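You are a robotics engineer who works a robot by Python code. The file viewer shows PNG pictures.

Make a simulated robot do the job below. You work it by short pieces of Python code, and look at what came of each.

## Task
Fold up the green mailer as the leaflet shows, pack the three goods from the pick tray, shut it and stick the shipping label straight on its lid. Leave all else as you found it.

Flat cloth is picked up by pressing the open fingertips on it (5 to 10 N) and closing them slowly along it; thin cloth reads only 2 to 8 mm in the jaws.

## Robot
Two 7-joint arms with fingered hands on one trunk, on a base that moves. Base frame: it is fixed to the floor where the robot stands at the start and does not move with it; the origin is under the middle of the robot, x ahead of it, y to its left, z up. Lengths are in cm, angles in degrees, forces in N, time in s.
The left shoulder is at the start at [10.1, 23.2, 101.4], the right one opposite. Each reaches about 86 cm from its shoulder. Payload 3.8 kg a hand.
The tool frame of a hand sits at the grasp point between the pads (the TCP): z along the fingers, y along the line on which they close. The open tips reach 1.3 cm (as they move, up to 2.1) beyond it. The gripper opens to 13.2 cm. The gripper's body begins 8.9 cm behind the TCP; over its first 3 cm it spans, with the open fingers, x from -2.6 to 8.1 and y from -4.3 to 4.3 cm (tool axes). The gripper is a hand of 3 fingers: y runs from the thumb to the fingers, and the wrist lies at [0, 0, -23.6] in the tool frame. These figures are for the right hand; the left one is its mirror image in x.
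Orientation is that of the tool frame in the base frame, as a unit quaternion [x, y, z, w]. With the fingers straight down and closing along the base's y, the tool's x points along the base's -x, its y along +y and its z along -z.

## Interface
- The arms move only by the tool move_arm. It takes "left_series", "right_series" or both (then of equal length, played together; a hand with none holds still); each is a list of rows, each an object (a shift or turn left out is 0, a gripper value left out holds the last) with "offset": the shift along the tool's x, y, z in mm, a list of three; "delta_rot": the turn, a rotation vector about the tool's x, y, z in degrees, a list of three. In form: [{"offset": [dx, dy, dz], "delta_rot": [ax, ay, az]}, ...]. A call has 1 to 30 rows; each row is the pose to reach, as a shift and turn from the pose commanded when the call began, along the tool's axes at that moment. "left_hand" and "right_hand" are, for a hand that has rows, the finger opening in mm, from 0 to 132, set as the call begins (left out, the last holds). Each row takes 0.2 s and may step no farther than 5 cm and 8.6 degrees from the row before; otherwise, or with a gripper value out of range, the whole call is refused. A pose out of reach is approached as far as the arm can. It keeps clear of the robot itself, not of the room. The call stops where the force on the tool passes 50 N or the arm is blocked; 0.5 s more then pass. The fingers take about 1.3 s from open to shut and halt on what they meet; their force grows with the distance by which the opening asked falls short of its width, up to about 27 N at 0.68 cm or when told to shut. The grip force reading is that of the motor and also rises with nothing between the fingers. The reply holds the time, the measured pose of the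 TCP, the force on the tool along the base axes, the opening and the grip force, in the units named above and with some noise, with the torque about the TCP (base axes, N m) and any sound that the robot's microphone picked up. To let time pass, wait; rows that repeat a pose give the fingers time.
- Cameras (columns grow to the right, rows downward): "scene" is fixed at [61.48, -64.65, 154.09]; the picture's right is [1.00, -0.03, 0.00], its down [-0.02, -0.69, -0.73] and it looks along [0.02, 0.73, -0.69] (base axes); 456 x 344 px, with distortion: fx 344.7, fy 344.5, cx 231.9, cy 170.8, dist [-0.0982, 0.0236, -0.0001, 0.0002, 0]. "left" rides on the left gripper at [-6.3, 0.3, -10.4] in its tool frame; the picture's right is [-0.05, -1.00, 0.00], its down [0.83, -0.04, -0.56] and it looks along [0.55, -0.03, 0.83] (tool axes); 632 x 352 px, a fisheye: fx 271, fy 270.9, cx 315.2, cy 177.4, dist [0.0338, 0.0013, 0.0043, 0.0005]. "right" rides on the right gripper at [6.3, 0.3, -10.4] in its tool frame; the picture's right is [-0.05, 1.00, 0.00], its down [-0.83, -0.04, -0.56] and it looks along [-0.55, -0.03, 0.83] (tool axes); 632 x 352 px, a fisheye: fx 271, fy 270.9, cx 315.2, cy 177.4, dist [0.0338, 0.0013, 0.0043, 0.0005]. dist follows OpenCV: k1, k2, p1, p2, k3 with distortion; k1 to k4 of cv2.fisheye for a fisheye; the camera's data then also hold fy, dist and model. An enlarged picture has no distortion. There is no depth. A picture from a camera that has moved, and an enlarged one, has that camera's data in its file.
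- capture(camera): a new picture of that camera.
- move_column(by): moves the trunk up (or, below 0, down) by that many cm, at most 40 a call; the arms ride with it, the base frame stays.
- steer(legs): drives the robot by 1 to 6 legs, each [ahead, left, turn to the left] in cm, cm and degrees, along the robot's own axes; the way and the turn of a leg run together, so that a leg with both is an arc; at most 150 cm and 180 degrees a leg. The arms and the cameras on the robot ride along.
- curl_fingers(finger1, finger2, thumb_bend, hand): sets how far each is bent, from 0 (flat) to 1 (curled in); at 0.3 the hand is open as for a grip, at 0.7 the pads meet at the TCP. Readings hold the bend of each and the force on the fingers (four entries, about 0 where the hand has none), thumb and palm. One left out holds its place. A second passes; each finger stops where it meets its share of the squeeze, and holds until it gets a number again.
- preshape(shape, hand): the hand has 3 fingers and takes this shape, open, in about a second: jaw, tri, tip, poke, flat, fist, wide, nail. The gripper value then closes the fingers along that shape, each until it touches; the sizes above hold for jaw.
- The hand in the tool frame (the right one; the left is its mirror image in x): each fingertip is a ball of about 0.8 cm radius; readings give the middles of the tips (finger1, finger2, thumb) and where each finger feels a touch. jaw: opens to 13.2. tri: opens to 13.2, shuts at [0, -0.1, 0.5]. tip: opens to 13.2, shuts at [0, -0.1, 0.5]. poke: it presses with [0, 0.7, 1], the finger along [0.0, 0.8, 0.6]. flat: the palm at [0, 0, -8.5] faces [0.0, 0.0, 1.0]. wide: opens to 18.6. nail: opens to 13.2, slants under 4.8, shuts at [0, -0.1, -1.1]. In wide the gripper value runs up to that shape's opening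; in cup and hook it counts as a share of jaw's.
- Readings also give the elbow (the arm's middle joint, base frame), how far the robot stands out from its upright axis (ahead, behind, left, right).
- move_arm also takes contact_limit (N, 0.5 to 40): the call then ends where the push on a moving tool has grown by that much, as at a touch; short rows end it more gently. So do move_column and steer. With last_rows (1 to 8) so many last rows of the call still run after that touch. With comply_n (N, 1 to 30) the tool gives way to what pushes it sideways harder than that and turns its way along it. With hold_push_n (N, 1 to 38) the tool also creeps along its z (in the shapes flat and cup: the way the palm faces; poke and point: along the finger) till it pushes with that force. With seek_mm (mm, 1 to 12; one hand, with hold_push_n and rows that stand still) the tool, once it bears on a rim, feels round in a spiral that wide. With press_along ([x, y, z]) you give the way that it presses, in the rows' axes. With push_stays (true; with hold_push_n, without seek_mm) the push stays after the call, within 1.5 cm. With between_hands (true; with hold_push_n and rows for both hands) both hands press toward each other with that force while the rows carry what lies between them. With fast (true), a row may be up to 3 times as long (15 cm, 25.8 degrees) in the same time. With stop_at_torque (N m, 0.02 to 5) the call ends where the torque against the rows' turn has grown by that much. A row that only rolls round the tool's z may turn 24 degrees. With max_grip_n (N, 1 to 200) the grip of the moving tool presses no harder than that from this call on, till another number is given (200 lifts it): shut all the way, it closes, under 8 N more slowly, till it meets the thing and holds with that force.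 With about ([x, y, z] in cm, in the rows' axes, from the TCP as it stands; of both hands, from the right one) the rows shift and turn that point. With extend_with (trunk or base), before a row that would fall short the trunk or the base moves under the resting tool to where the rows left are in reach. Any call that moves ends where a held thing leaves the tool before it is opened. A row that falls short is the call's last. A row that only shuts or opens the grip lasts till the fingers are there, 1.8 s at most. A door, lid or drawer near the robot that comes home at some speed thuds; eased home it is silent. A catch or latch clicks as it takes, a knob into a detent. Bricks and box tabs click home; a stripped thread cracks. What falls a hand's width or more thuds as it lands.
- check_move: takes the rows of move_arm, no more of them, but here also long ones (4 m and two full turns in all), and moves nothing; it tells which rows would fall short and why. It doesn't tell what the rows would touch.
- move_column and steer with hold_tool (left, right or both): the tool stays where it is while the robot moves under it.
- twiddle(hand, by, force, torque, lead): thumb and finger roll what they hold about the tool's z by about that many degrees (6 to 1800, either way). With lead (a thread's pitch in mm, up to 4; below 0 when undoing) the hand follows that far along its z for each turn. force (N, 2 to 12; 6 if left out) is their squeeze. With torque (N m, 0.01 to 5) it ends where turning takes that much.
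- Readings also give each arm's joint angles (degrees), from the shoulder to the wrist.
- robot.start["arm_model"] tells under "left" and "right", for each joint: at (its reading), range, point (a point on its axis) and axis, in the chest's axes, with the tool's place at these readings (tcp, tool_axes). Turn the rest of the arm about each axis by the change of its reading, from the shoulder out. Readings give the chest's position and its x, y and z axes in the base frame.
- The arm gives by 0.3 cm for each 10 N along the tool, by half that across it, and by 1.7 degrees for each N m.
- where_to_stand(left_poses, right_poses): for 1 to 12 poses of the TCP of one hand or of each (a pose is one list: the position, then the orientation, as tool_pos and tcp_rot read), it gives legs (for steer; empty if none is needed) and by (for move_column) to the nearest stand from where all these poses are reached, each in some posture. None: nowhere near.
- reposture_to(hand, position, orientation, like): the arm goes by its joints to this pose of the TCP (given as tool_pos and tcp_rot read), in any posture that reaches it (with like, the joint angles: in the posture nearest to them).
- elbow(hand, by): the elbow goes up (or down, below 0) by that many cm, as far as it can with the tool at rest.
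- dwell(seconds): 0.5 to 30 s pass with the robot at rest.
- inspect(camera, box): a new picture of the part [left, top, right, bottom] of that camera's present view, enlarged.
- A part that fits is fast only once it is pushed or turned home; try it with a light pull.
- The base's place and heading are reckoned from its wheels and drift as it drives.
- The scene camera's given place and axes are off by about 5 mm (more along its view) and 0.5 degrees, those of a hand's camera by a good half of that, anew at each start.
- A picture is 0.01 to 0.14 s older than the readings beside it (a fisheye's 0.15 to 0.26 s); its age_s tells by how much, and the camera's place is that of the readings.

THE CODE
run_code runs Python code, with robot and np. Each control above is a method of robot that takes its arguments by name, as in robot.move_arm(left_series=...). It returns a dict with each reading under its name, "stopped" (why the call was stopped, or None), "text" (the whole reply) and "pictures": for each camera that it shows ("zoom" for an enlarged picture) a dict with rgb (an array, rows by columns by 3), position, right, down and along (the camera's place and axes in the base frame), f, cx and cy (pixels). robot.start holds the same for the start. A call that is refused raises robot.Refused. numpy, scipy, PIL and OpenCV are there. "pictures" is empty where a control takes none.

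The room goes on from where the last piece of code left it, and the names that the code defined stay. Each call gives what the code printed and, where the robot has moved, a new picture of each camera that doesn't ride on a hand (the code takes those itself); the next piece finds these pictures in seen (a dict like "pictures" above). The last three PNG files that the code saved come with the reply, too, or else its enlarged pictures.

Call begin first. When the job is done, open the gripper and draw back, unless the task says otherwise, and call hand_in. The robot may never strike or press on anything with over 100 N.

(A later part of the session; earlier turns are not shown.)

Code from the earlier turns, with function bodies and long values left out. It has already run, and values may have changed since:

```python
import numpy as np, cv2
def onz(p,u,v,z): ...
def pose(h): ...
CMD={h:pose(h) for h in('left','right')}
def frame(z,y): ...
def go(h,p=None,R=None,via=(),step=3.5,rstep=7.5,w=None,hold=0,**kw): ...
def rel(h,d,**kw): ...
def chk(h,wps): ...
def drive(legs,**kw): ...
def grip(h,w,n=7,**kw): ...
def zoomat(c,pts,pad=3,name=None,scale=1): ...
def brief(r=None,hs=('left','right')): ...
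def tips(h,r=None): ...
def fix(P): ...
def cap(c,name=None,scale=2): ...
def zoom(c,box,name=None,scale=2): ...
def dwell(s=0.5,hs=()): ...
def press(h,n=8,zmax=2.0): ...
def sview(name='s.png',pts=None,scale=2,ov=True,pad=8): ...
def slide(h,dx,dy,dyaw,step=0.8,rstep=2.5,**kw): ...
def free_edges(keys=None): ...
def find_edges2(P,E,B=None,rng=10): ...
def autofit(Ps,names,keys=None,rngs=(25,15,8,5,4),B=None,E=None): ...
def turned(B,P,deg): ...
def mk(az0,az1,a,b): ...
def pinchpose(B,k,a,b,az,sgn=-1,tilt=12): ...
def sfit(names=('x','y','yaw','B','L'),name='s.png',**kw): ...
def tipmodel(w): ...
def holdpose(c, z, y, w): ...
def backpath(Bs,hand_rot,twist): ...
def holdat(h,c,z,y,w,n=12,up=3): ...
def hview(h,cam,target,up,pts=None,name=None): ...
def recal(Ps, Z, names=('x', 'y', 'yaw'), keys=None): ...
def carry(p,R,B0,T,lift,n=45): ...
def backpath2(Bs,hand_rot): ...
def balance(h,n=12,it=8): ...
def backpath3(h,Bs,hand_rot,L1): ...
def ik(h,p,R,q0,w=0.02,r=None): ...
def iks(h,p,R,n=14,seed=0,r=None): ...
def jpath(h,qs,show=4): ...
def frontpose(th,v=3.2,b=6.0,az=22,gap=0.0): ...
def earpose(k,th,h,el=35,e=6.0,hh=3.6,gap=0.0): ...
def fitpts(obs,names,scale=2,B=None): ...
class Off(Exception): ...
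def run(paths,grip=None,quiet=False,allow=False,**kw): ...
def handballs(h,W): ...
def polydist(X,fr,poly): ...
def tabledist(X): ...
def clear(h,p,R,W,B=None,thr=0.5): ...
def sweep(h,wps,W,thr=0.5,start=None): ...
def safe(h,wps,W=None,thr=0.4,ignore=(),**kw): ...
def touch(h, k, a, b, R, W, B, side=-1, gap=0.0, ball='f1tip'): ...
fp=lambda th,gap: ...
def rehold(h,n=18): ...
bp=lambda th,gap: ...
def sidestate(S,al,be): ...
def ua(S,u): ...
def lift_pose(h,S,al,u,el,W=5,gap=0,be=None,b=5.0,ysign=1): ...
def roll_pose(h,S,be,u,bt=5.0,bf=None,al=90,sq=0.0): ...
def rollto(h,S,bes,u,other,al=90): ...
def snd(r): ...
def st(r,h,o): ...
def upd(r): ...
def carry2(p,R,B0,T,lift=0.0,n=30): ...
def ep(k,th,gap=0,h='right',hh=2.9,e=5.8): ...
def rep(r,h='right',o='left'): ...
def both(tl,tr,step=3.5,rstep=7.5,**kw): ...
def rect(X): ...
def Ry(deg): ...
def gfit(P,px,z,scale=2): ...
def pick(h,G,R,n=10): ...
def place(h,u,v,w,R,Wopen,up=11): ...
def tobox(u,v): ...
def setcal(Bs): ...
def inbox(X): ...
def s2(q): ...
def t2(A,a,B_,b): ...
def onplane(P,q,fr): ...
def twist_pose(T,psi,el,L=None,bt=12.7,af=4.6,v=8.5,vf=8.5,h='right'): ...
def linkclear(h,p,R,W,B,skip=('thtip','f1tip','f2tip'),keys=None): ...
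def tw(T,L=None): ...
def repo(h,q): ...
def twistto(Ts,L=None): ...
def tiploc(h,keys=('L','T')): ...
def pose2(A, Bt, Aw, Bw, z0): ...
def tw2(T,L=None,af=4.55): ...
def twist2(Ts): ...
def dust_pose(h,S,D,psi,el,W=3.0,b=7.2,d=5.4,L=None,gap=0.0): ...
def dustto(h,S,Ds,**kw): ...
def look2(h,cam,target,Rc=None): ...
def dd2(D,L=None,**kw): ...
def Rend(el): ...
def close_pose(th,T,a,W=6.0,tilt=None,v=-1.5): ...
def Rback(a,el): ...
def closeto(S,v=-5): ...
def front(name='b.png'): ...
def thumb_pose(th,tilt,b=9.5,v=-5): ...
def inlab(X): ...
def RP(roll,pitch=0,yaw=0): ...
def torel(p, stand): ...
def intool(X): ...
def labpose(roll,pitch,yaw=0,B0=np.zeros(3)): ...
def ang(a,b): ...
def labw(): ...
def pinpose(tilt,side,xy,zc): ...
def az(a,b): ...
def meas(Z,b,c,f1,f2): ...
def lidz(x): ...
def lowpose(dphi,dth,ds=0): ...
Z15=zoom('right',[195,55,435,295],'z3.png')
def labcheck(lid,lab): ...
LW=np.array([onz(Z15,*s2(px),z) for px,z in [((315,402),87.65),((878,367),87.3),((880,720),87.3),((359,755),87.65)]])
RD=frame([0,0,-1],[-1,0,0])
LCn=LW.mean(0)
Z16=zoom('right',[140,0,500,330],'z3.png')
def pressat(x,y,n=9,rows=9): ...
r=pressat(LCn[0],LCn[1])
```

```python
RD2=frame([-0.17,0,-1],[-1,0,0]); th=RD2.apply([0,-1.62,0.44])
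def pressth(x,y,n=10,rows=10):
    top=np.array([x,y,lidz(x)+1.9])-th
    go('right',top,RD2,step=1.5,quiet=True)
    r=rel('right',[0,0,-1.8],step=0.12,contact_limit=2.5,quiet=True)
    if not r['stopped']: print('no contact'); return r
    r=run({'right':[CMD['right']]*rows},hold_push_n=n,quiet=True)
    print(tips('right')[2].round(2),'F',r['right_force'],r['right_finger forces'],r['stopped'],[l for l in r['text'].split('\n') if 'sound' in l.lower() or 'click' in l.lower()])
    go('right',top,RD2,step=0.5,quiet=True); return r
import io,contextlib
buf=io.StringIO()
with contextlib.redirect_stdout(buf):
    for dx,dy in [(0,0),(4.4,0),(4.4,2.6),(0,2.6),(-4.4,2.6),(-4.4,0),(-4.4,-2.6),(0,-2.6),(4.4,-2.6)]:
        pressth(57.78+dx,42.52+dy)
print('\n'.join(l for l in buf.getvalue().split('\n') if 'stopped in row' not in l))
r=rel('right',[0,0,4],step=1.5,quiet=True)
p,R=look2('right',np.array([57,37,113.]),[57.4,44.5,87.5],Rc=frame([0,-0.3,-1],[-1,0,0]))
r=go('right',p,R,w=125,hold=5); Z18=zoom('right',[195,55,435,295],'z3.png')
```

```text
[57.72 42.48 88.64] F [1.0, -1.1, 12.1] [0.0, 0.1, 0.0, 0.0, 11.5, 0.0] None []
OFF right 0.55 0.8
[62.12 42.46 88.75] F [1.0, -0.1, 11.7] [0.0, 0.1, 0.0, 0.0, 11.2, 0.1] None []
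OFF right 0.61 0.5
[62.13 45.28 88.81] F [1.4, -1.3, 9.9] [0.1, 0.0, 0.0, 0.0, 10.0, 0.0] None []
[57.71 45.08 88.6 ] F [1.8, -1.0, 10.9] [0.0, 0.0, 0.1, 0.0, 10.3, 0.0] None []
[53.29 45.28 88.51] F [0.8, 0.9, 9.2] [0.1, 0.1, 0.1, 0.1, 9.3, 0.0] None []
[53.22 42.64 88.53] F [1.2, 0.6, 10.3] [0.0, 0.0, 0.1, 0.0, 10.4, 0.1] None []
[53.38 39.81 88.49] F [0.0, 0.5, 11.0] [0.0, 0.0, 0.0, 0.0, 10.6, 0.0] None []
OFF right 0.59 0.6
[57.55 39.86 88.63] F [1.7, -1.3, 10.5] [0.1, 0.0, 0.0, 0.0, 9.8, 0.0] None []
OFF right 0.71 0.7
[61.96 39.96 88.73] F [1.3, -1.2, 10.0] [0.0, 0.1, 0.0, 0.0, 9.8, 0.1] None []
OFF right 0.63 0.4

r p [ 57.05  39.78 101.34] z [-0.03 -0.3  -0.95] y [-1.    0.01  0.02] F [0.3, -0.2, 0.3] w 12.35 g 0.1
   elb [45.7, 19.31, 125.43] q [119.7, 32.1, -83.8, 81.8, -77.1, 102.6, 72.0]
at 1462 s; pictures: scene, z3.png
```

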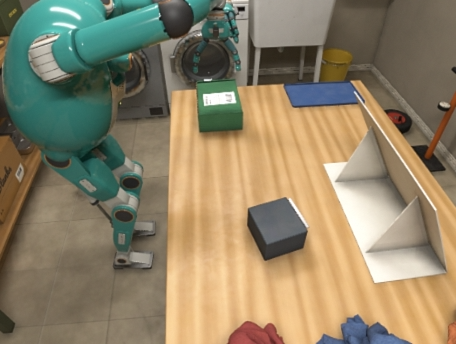

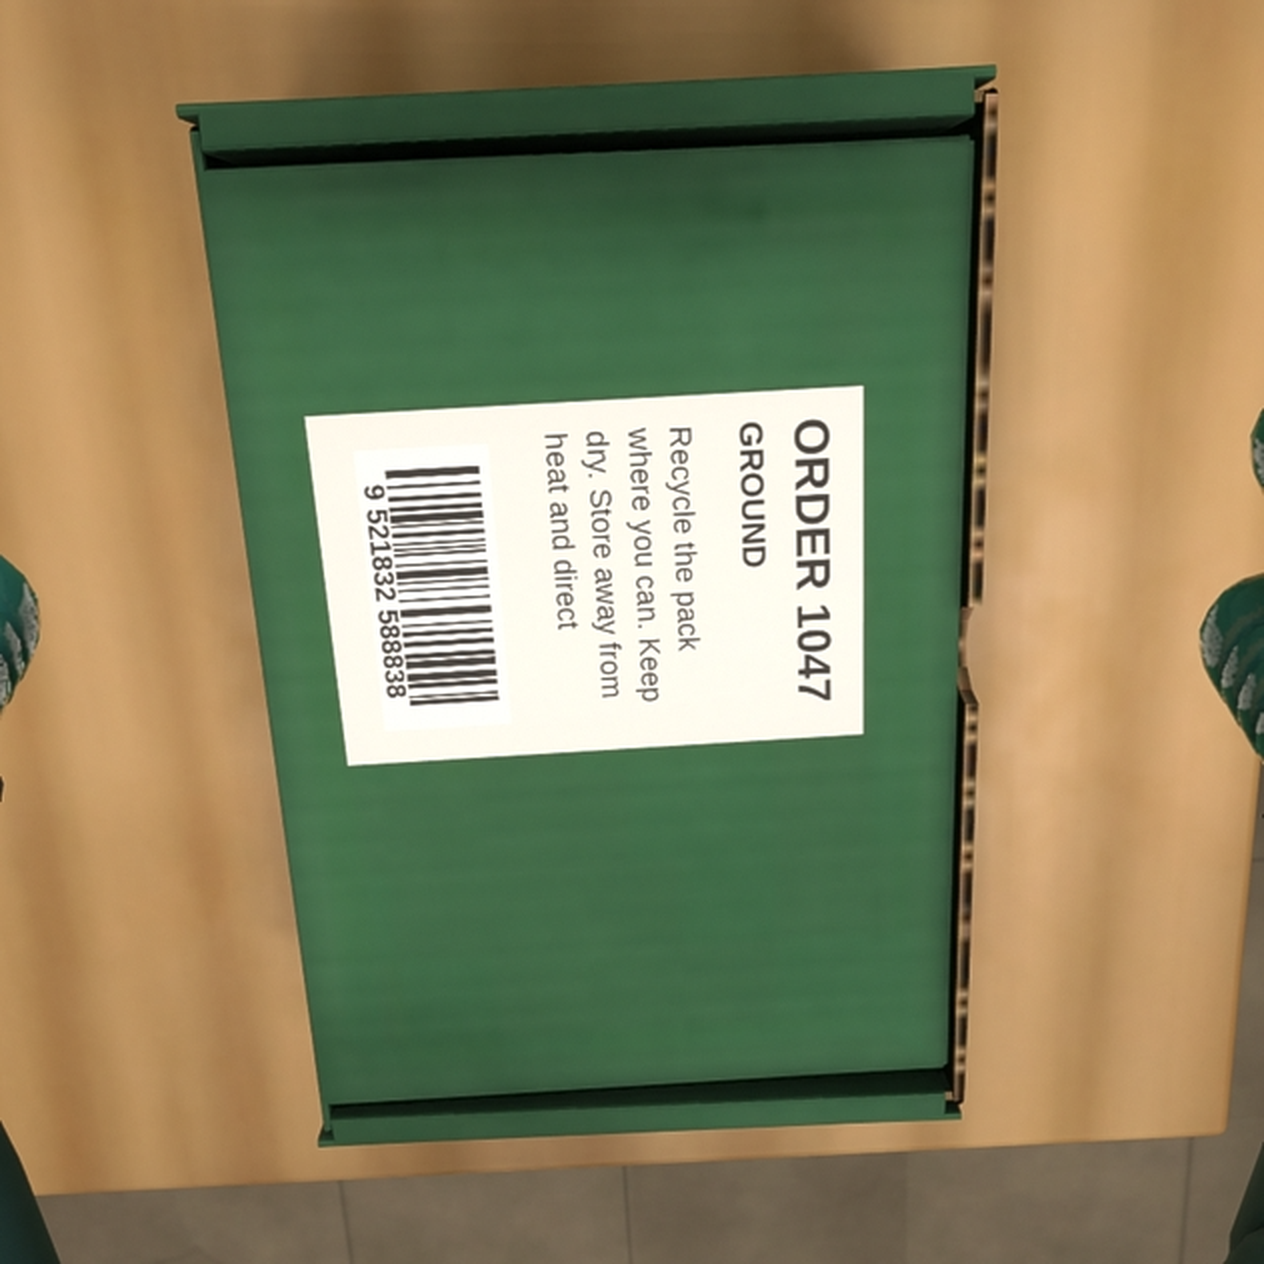

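```python
labcheck([(197,170),(969,137),(946,1068),(325,1105)],[(304,416),(863,385),(864,734),(347,766)])
r=grip('right',15,n=12,quiet=True)
top=np.array([57.78,42.52,lidz(57.78)+1.9])-th
go('right',top,RD2,step=2.5,quiet=True)
r=rel('right',[0,0,-1.8],step=0.1,contact_limit=2,quiet=True); print(r['right_finger forces'])
r=run({'right':[CMD['right']]*5},hold_push_n=2,quiet=True); print(r['right_finger forces'],tips('right')[2].round(2))
p0,_=CMD['right']
r=run({'right':[(p0+[-0.07*min(i+1,7),0,0],RD2) for i in range(9)]},hold_push_n=2,quiet=True); print(r['right_finger forces'],r['right_force'],tips('right')[2].round(2))
r=rel('right',[0,0,5],step=1,quiet=True,allow=True)
r=go('right',p,R,w=125,hold=8); Z19=zoom('right',[195,55,435,295],'z3.png')
```

```text
[[-6.02  5.75]
 [ 5.43  5.84]
 [ 5.47 -1.78]
 [-6.01 -1.89]] centre (u,v) [-0.28  1.98] skew 0.49
  NOTE> stopped in row 12 (right hand): the force on the tool changed by as much as was asked; the commanded pose now lies on the row's line, as far along as the tool got
[0.1, 0.0, 0.0, 0.1, 2.4, 0.0]
[0.1, 0.1, 0.1, 0.1, 2.9, 0.1] [57.63 42.53 88.77]
[0.1, 0.0, 0.1, 0.0, 2.1, 0.0] [0.0, 0.5, 2.5] [57.24 42.32 88.67]
r p [ 57.09  39.94 101.2 ] z [-0.03 -0.29 -0.96] y [-1.    0.02  0.02] F [-0.3, 0.5, -1.2] w 12.46 g 0.0
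   elb [45.55, 19.88, 125.57] q [119.9, 31.8, -84.6, 81.3, -76.5, 101.6, 72.1]
at 1478 s; pictures: scene, z3.png
```

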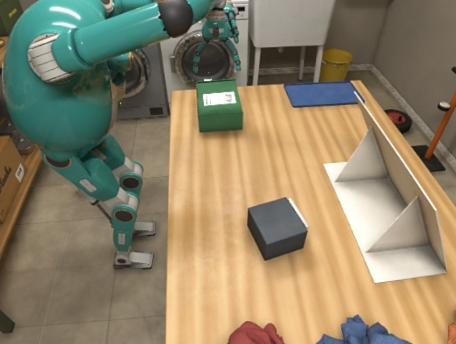

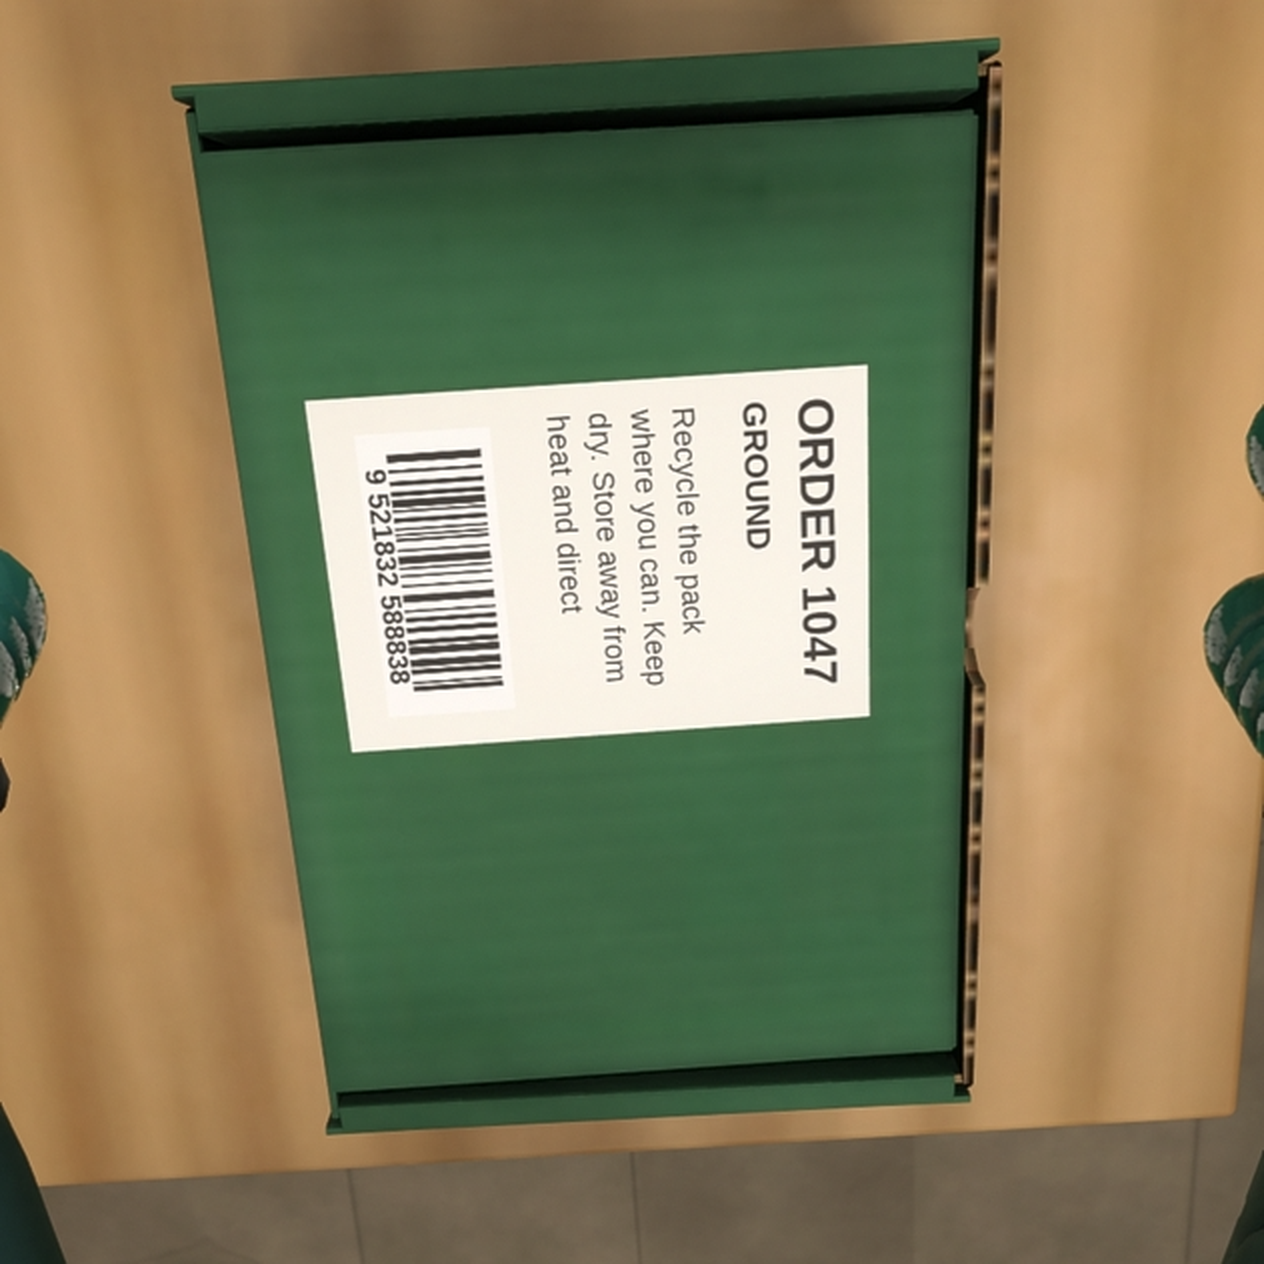

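```python
labcheck([(194,153),(973,111),(953,1050),(333,1094)],[(305,401),(867,364),(870,716),(352,752)])
for Z,pts in [(Z15,[(185,88),(1011,41),(979,1108),(1246,1124)]),(Z18,[(177,105),(995,66),(961,1118),(1226,1131)]),(Z19,[(172,87),(999,38),(970,1100),(1234,1114)])]:
    print([onz(Z,*s2(px),z).round(2)[:2] for px,z in zip(pts,[87.8,87.8,87.8,80])])
```

```text
[[-6.02  5.76]
 [ 5.43  5.84]
 [ 5.48 -1.77]
 [-5.99 -1.83]] centre (u,v) [-0.28  2.  ] skew 0.35
[array([65.07, 32.76]), array([49.77, 32.95]), array([50.06, 55.98]), array([39.64, 63.07])]
[array([64.94, 32.94]), array([49.56, 33.15]), array([49.83, 56.33]), array([39.37, 63.41])]
[array([64.92, 32.79]), array([49.54, 32.98]), array([49.81, 56.15]), array([39.39, 63.31])]
at 1478 s; pictures: none, as the robot has not moved
```

```python
r=grip('right',15,n=12,quiet=True)
top=np.array([57.78,42.0,lidz(57.78)+1.9])-th
go('right',top,RD2,step=2.5,quiet=True)
r=rel('right',[0,0,-1.8],step=0.1,contact_limit=2,quiet=True)
r=run({'right':[CMD['right']]*5},hold_push_n=2.5,quiet=True); print(r['right_finger forces'],r['right_force'],tips('right')[2].round(2))
for k in range(2):
    p0,_=CMD['right']
    r=run({'right':[(p0+[0,0.1*min(i+1,6),0],RD2) for i in range(9)]},hold_push_n=2.5,quiet=True); print(r['right_finger forces'],r['right_force'],tips('right')[2].round(2))
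r=rel('right',[0,0,5],step=1,quiet=True,allow=True)
r=go('right',p,R,w=125,hold=8); Z20=zoom('right',[195,55,435,295],'z3.png')
```

```text
NOTE> stopped in row 10 (right hand): the force on the tool changed by as much as was asked; the commanded pose now lies on the row's line, as far along as the tool got
[0.0, 0.0, 0.1, 0.0, 3.3, 0.0] [-1.3, -0.9, 3.3] [57.77 42.1  88.64]
[0.0, 0.0, 0.0, 0.0, 2.6, 0.0] [0.2, -1.5, 2.4] [57.88 42.72 88.6 ]
[0.0, 0.2, 0.0, 0.1, 2.7, 0.1] [-0.6, -1.1, 2.4] [57.8  43.27 88.66]
r p [ 57.18  40.01 101.2 ] z [-0.03 -0.29 -0.96] y [-1.    0.02  0.03] F [-0.1, -0.1, 0.6] w 12.44 g 0.0
   elb [45.53, 19.61, 125.52] q [119.5, 31.5, -84.0, 80.8, -76.8, 102.3, 71.9]
at 1496 s; pictures: scene, z3.png
```

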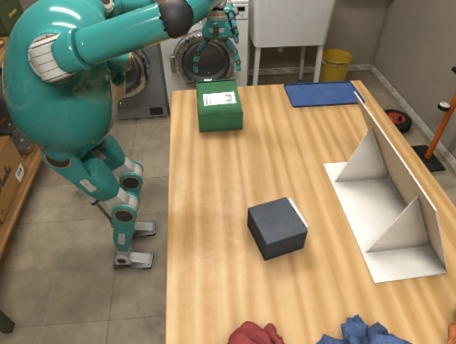

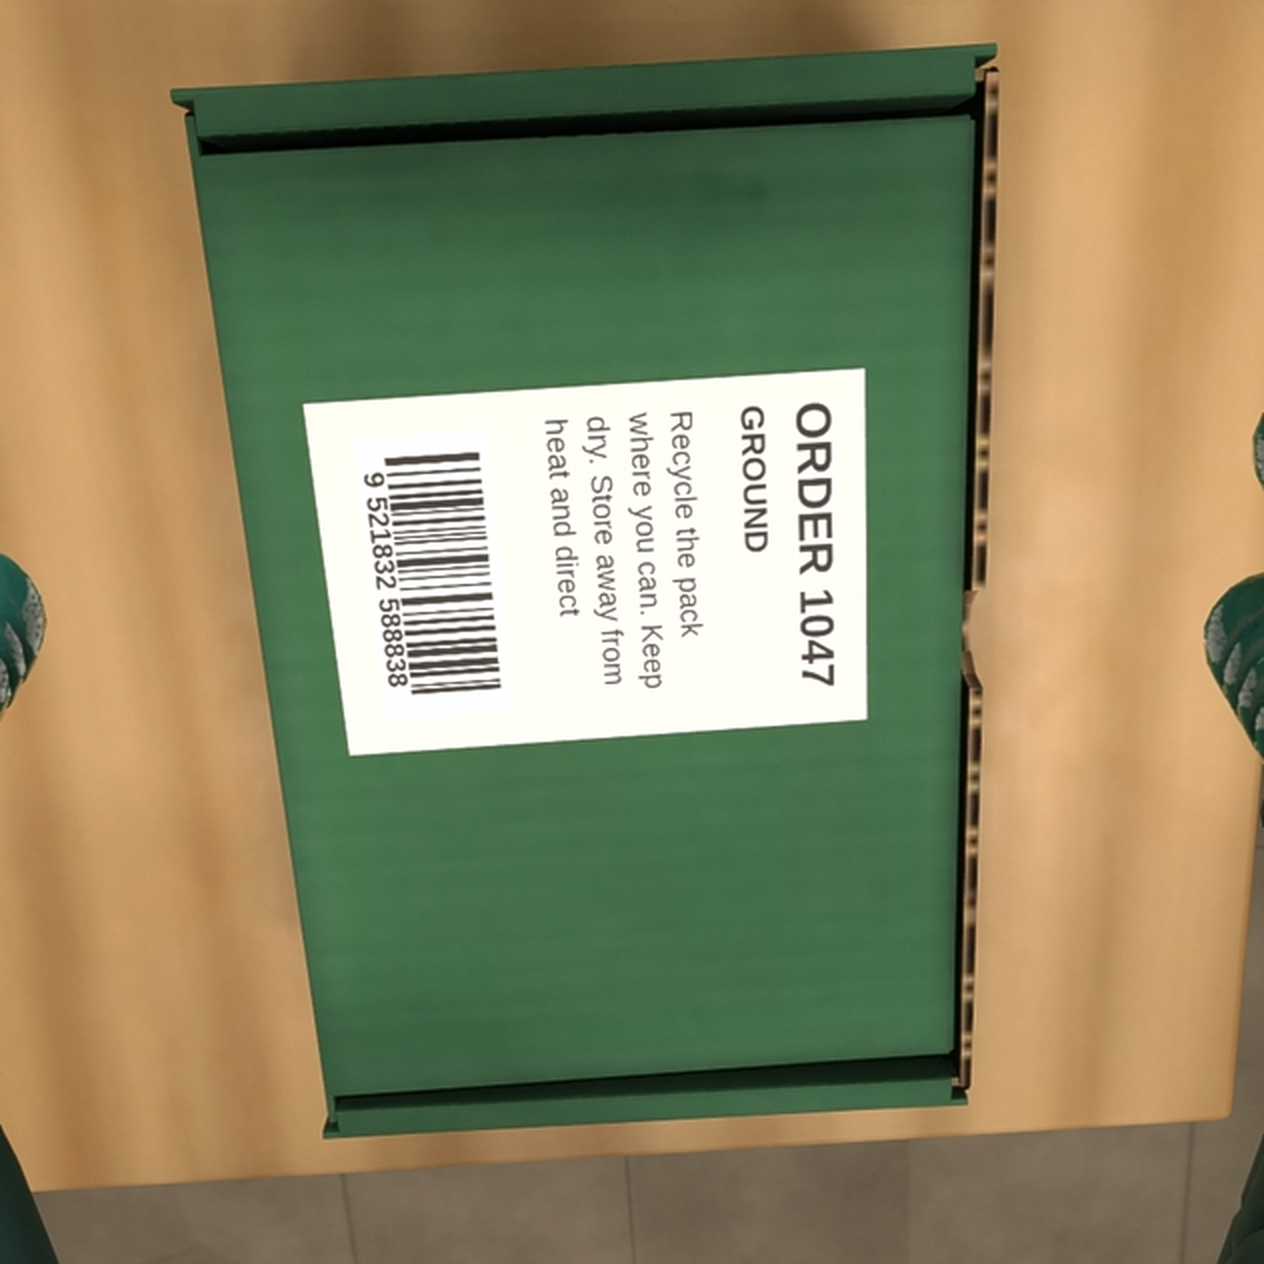

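```python
r=grip('right',15,n=12,quiet=True)
with contextlib.redirect_stdout(io.StringIO()) as b_:
    go('right',np.array([57.78,42.5,92.5])-th,RD2,step=2.5,quiet=True)
    pressth(57.78,42.5,n=14,rows=16)
print(b_.getvalue()[-200:])
top=np.array([57.78,37.4,lidz(57.78)+1.9])-th
go('right',top,RD2,step=1.5,quiet=True,allow=True)
r=rel('right',[0,0,-1.8],step=0.1,contact_limit=2,quiet=True)
r=run({'right':[CMD['right']]*5},hold_push_n=2,quiet=True); print(r['right_finger forces'],r['right_force'],tips('right')[2].round(2))
for k in range(4):
    p0,_=CMD['right']
    r=run({'right':[(p0+[0,0.1*min(i+1,5),0],RD2) for i in range(7)]},hold_push_n=2,quiet=True); print(r['right_finger forces'],r['right_force'],tips('right')[2].round(2))
r=rel('right',[0,0,5],step=1,quiet=True,allow=True)
r=go('right',p,R,w=125,hold=8); Z21=zoom('right',[195,55,435,295],'z3.png')
```

```text
n the tool changed by as much as was asked; the commanded pose now lies on the row's line, as far along as the tool got
[57.81 42.42 88.64] F [2.1, -2.9, 15.4] [0.1, 0.0, 0.0, 0.0, 14.8, 0.1] None []

OFF right 0.73 0.7
  NOTE> stopped in row 3 (right hand): the force on the tool changed by as much as was asked; the commanded pose now lies on the row's line, as far along as the tool got
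[0.0, 0.0, 0.0, 0.0, 2.5, 0.0] [0.6, 0.0, 0.9] [57.74 37.56 88.63]
[0.1, 0.0, 0.1, 0.1, 2.2, 0.1] [0.2, -1.2, 1.9] [57.82 37.98 88.67]
[0.1, 0.0, 0.0, 0.0, 3.1, 0.0] [-0.2, -1.3, 2.8] [57.73 38.4  88.85]
[0.1, 0.0, 0.0, 0.0, 3.3, 0.0] [0.6, -1.0, 1.5] [57.91 39.09 88.66]
[0.0, 0.1, 0.0, 0.0, 3.1, 0.1] [-0.8, -2.5, 1.4] [57.94 39.5  88.71]
r p [ 57.11  39.73 101.  ] z [-0.02 -0.3  -0.95] y [-1.    0.01  0.02] F [0.6, -0.7, 0.7] w 12.55 g 0.1
   elb [45.65, 19.55, 125.57] q [120.3, 32.0, -85.1, 81.9, -76.5, 101.4, 72.3]
at 1523 s; pictures: scene, z3.png
```

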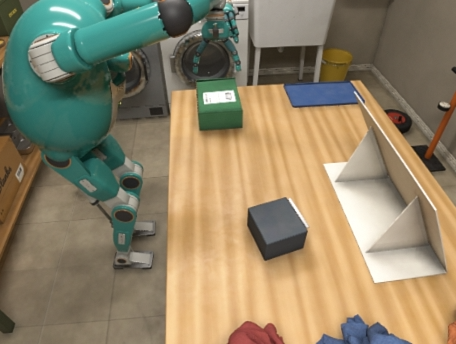

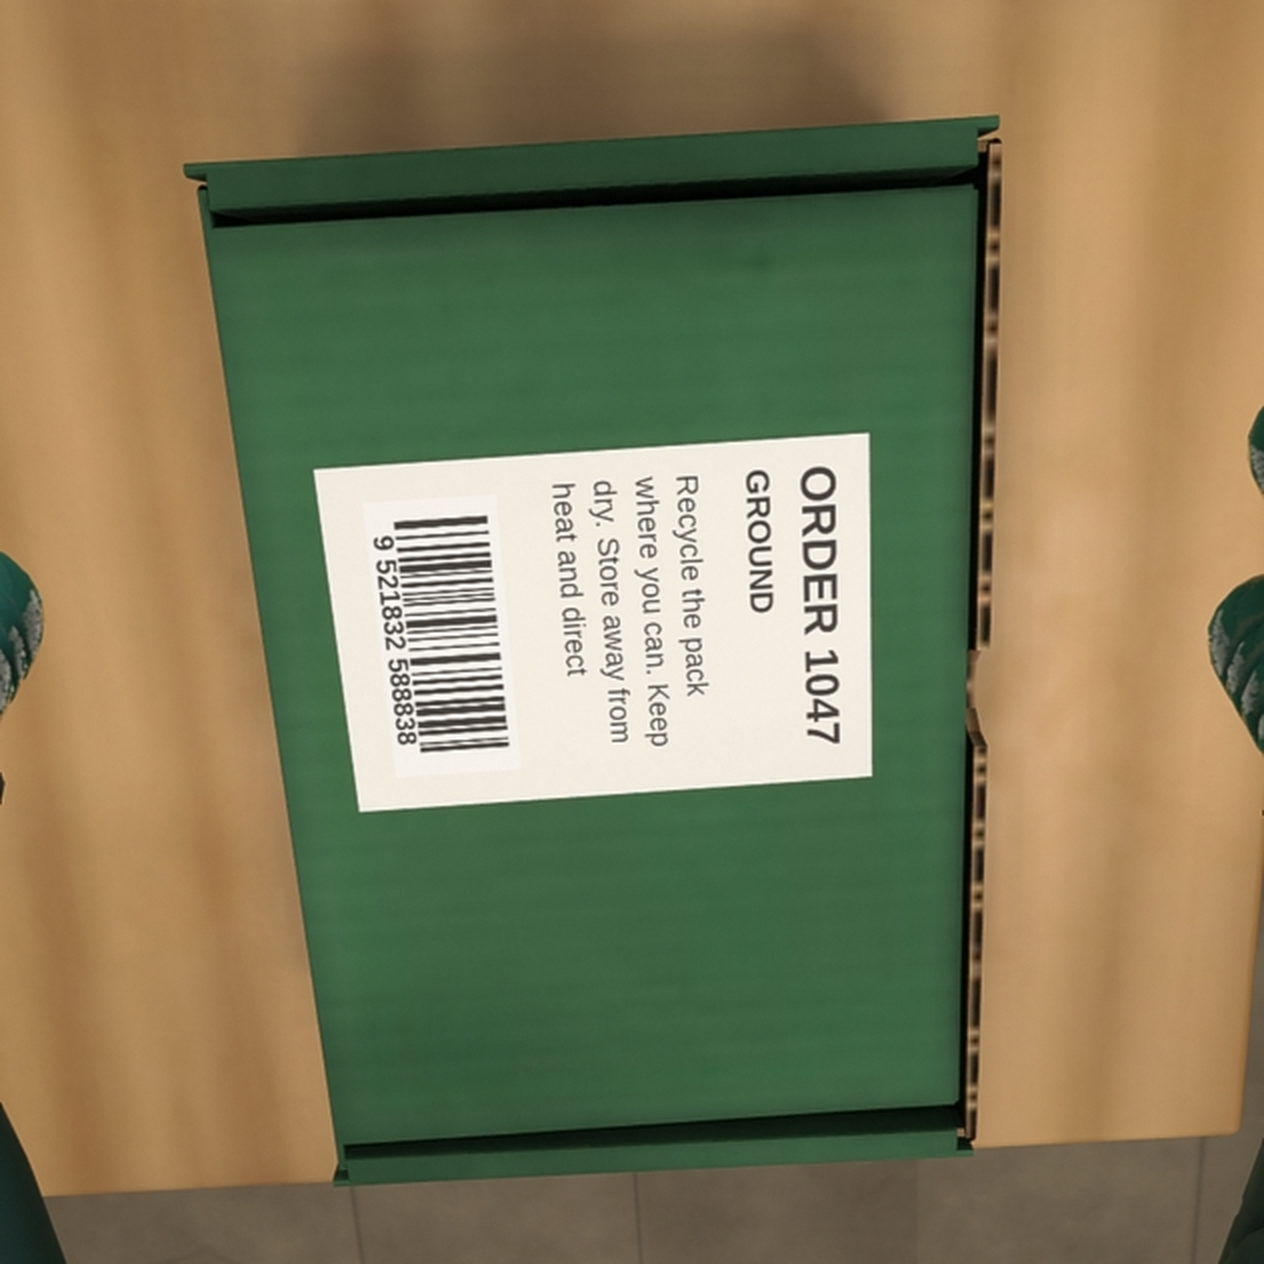

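```python
labcheck([(205,228),(974,185),(956,1103),(338,1146)],[(314,469),(869,432),(872,776),(359,812)])
print([onz(Z21,*s2(px),z).round(2)[:2] for px,z in zip([(184,165),(998,116),(972,1154),(1240,1131)],[87.8,87.8,87.8,80])])
r=grip('left',125,n=8,max_grip_n=200,quiet=True)
p,R=look2('right',np.array([38,24,108.]),[56,45,84]); X=R.apply(handballs('right',12.5)[0][:,:3])+p; print(p,X.min(0),X.max(0))
c=chk('right',[(p,R)])
```

```text
[[-6.    5.74]
 [ 5.42  5.82]
 [ 5.46 -1.81]
 [-5.98 -1.87]] centre (u,v) [-0.28  1.97] skew 0.37
[array([65.01, 33.88]), array([49.62, 33.97]), array([49.75, 57.16]), array([39.28, 63.23])]
[43.99 30.56 99.69] [33.38 23.76 96.04] [ 50.44  33.29 120.74]
right hand would fall short: row 1 (row 1: joint 4 at its end (1 is at the shoulder); short by 2.1 cm and 5.0 degrees; another posture of the arm reaches the last pose; with extend_with the robot looks for a place from which the rows are in reach)
right fingertips at the last pose, as now bent (base frame): [[37.8, 30.8, 96.0], [38.1, 33.2, 96.3], [50.4, 29.1, 102.4]]
at 1526 s; pictures: scene
```

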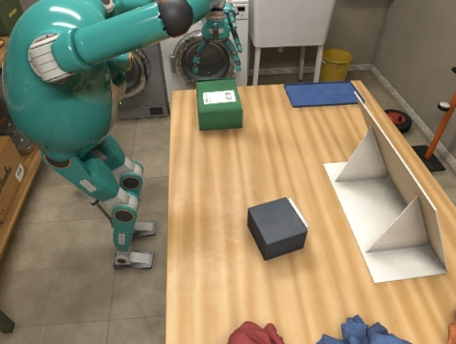

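```python
r=go('right',[54,18,106],frame([0.1,0.05,-1],[-1,0,0]),via=[([57,32,106],None)] if False else ())
r=rel('left',[-8,8,5],step=3)
r=drive([[-8,0,0]])
r=dwell(2)
p,R=look2('right',np.array([41,17,108.]),[57,45,84]); c=chk('right',[(p,R)])
if 'every row' in c['text']: go('right',p,R)
VF=cap('right','r.png'); ZF=zoomat('right',np.array([[x,y,z] for x in(48,66) for y in(33,58) for z in(80,88)]),pad=8,name='z1.png',scale=2)
SF=cap('scene','s.png'); brief()
```

```text
r p [ 53.95  17.81 105.78] z [ 0.1   0.05 -0.99] y [-1.  -0.  -0.1] F [0.2, 0.7, -0.1] w 12.55 g 0.0
   elb [31.36, -4.91, 126.18] q [109.7, 83.4, -74.3, 112.0, -73.0, 88.5, 51.8]
l p [ 57.92  68.47 107.32] z [ 0.15 -0.86 -0.49] y [-0.29 -0.51  0.81] F [0.4, -0.2, 0.0] w 12.59 g 0.1
   elb [27.16, 98.45, 110.87] q [39.9, 80.6, -7.5, 99.7, -45.9, 69.7, 101.0]
[1.49, 44.81, -1.9] None [53.3, 28.0, 61.2, 55.9]
every row is in reach
right fingertips at the last pose, as now bent (base frame): [[39.5, 25.7, 97.4], [39.7, 28.0, 98.1], [52.8, 23.6, 102.1]]
r p [ 45.79  25.16 100.24] z [ 0.34  0.21 -0.92] y [-0.93  0.23 -0.29] F [-0.2, -0.8, 0.4] w 12.56 g 0.1
   elb [22.77, -5.91, 124.03] q [101.6, 84.7, -74.4, 129.8, -91.3, 65.7, 81.2]
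l p [ 49.86  68.98 107.31] z [ 0.15 -0.86 -0.49] y [-0.29 -0.51  0.81] F [1.2, 0.1, 0.3] w 12.59 g 0.0
r p [ 45.79  25.16 100.24] z [ 0.34  0.21 -0.92] y [-0.93  0.23 -0.29] F [-0.2, -0.8, 0.4] w 12.56 g 0.1
   elb [19.07, 98.52, 110.59] q [40.0, 80.5, -7.6, 99.6, -45.9, 69.8, 101.0]
   elb [22.77, -5.91, 124.03] q [101.6, 84.7, -74.4, 129.8, -91.3, 65.7, 81.2]
at 1533 s; pictures: scene, r.png, z1.png, s.png
```

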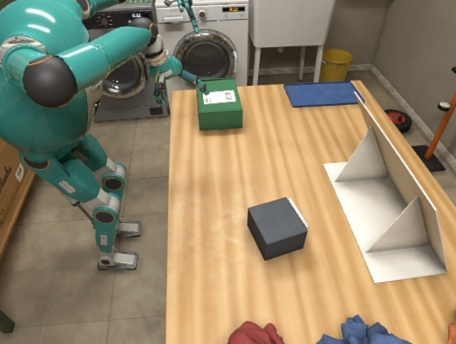

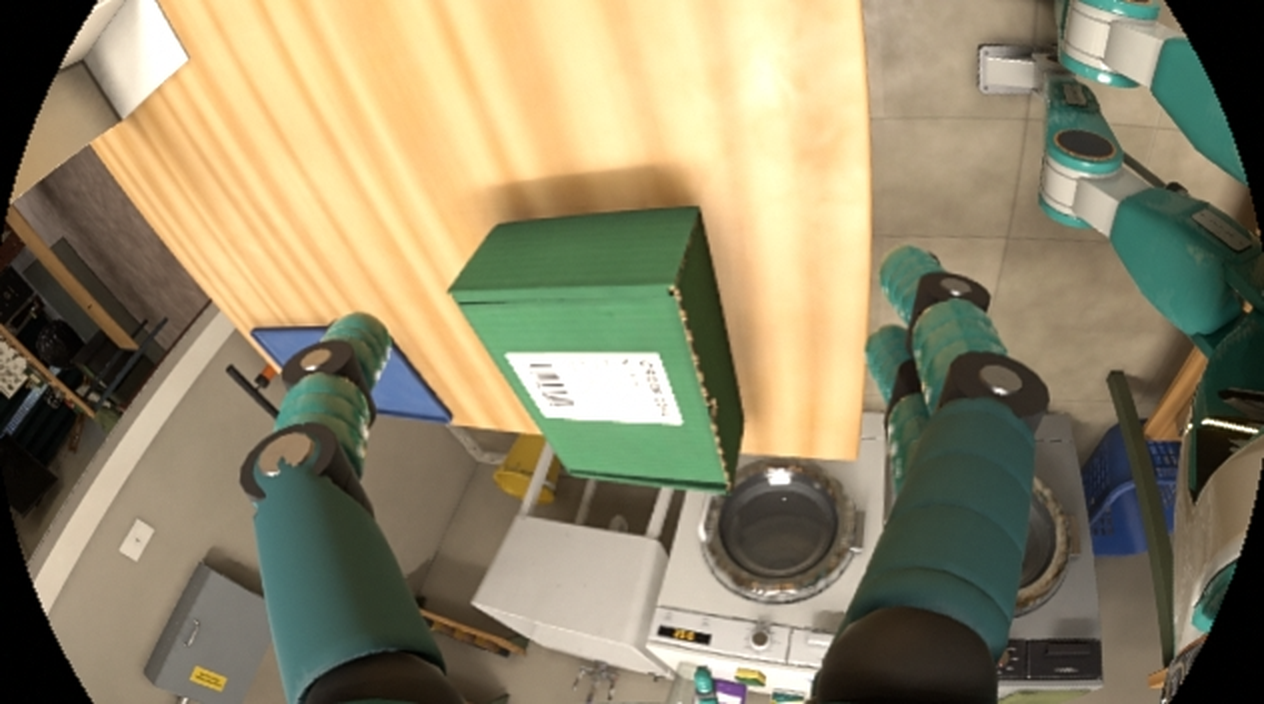

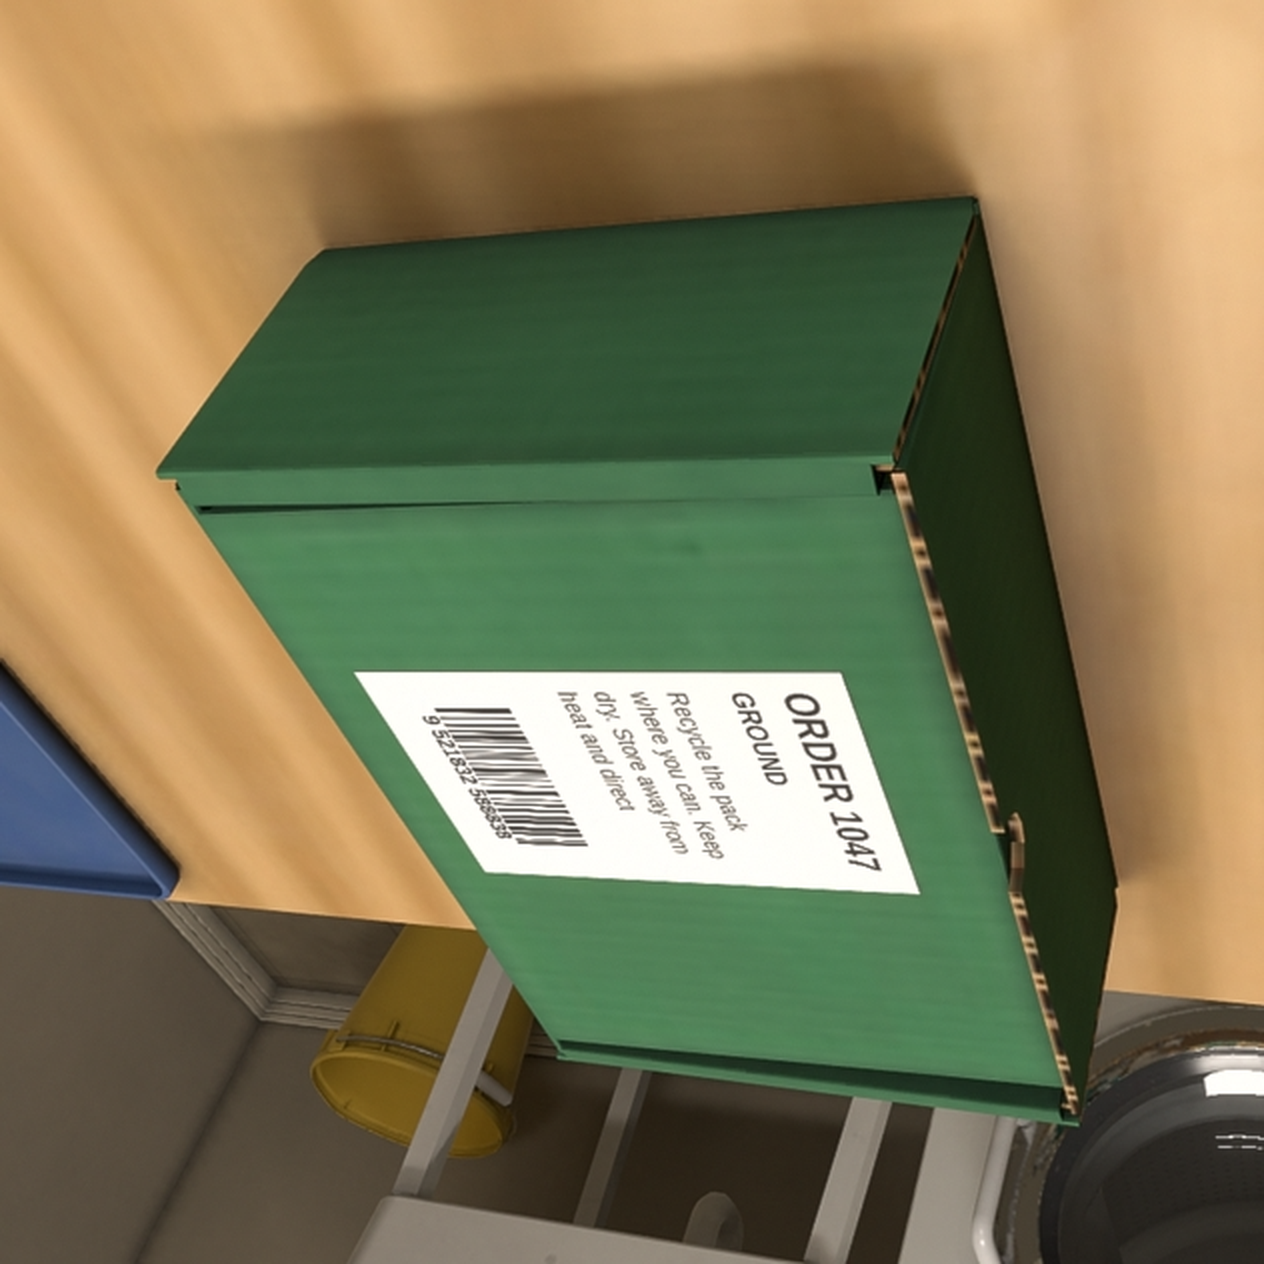

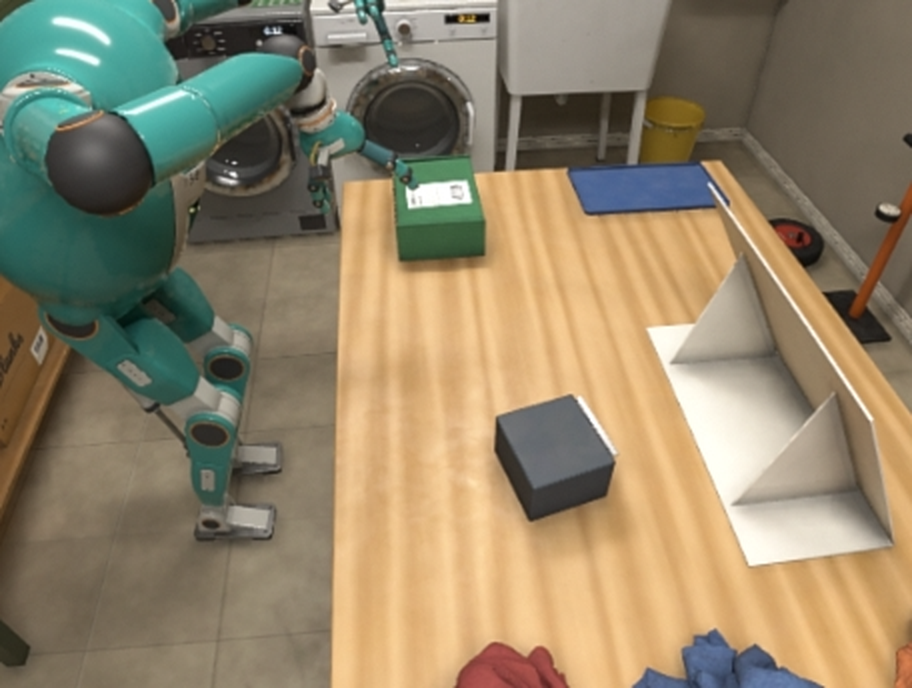

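```python
r=go('right',[46,14,105],frame([0.2,0.05,-1],[-1,0,0])); r=dwell(2); brief()
```

```text
r p [ 46.    13.85 104.87] z [ 0.19  0.05 -0.98] y [-0.98  0.01 -0.19] F [0.5, 1.1, 0.0] w 12.56 g 0.1
   elb [19.28, -7.16, 125.9] q [104.4, 91.2, -73.4, 116.0, -77.7, 82.9, 47.5]
l p [ 49.84  68.79 107.26] z [ 0.15 -0.86 -0.49] y [-0.29 -0.51  0.81] F [0.0, -0.1, -0.7] w 12.59 g 0.0
r p [ 45.98  13.82 104.85] z [ 0.19  0.05 -0.98] y [-0.98  0.01 -0.19] F [-0.4, -0.7, 0.9] w 12.56 g 0.1
   elb [18.94, 98.58, 111.15] q [39.9, 80.0, -8.3, 99.2, -46.3, 69.8, 100.7]
   elb [19.28, -7.16, 125.9] q [104.4, 91.3, -73.4, 116.2, -77.9, 82.8, 47.7]
at 1537 s; pictures: scene
```

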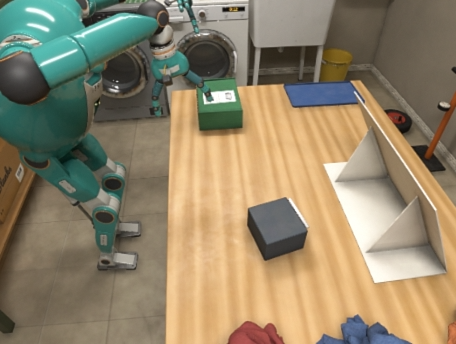

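Request:
hand_in()

```text
Handed in.
```

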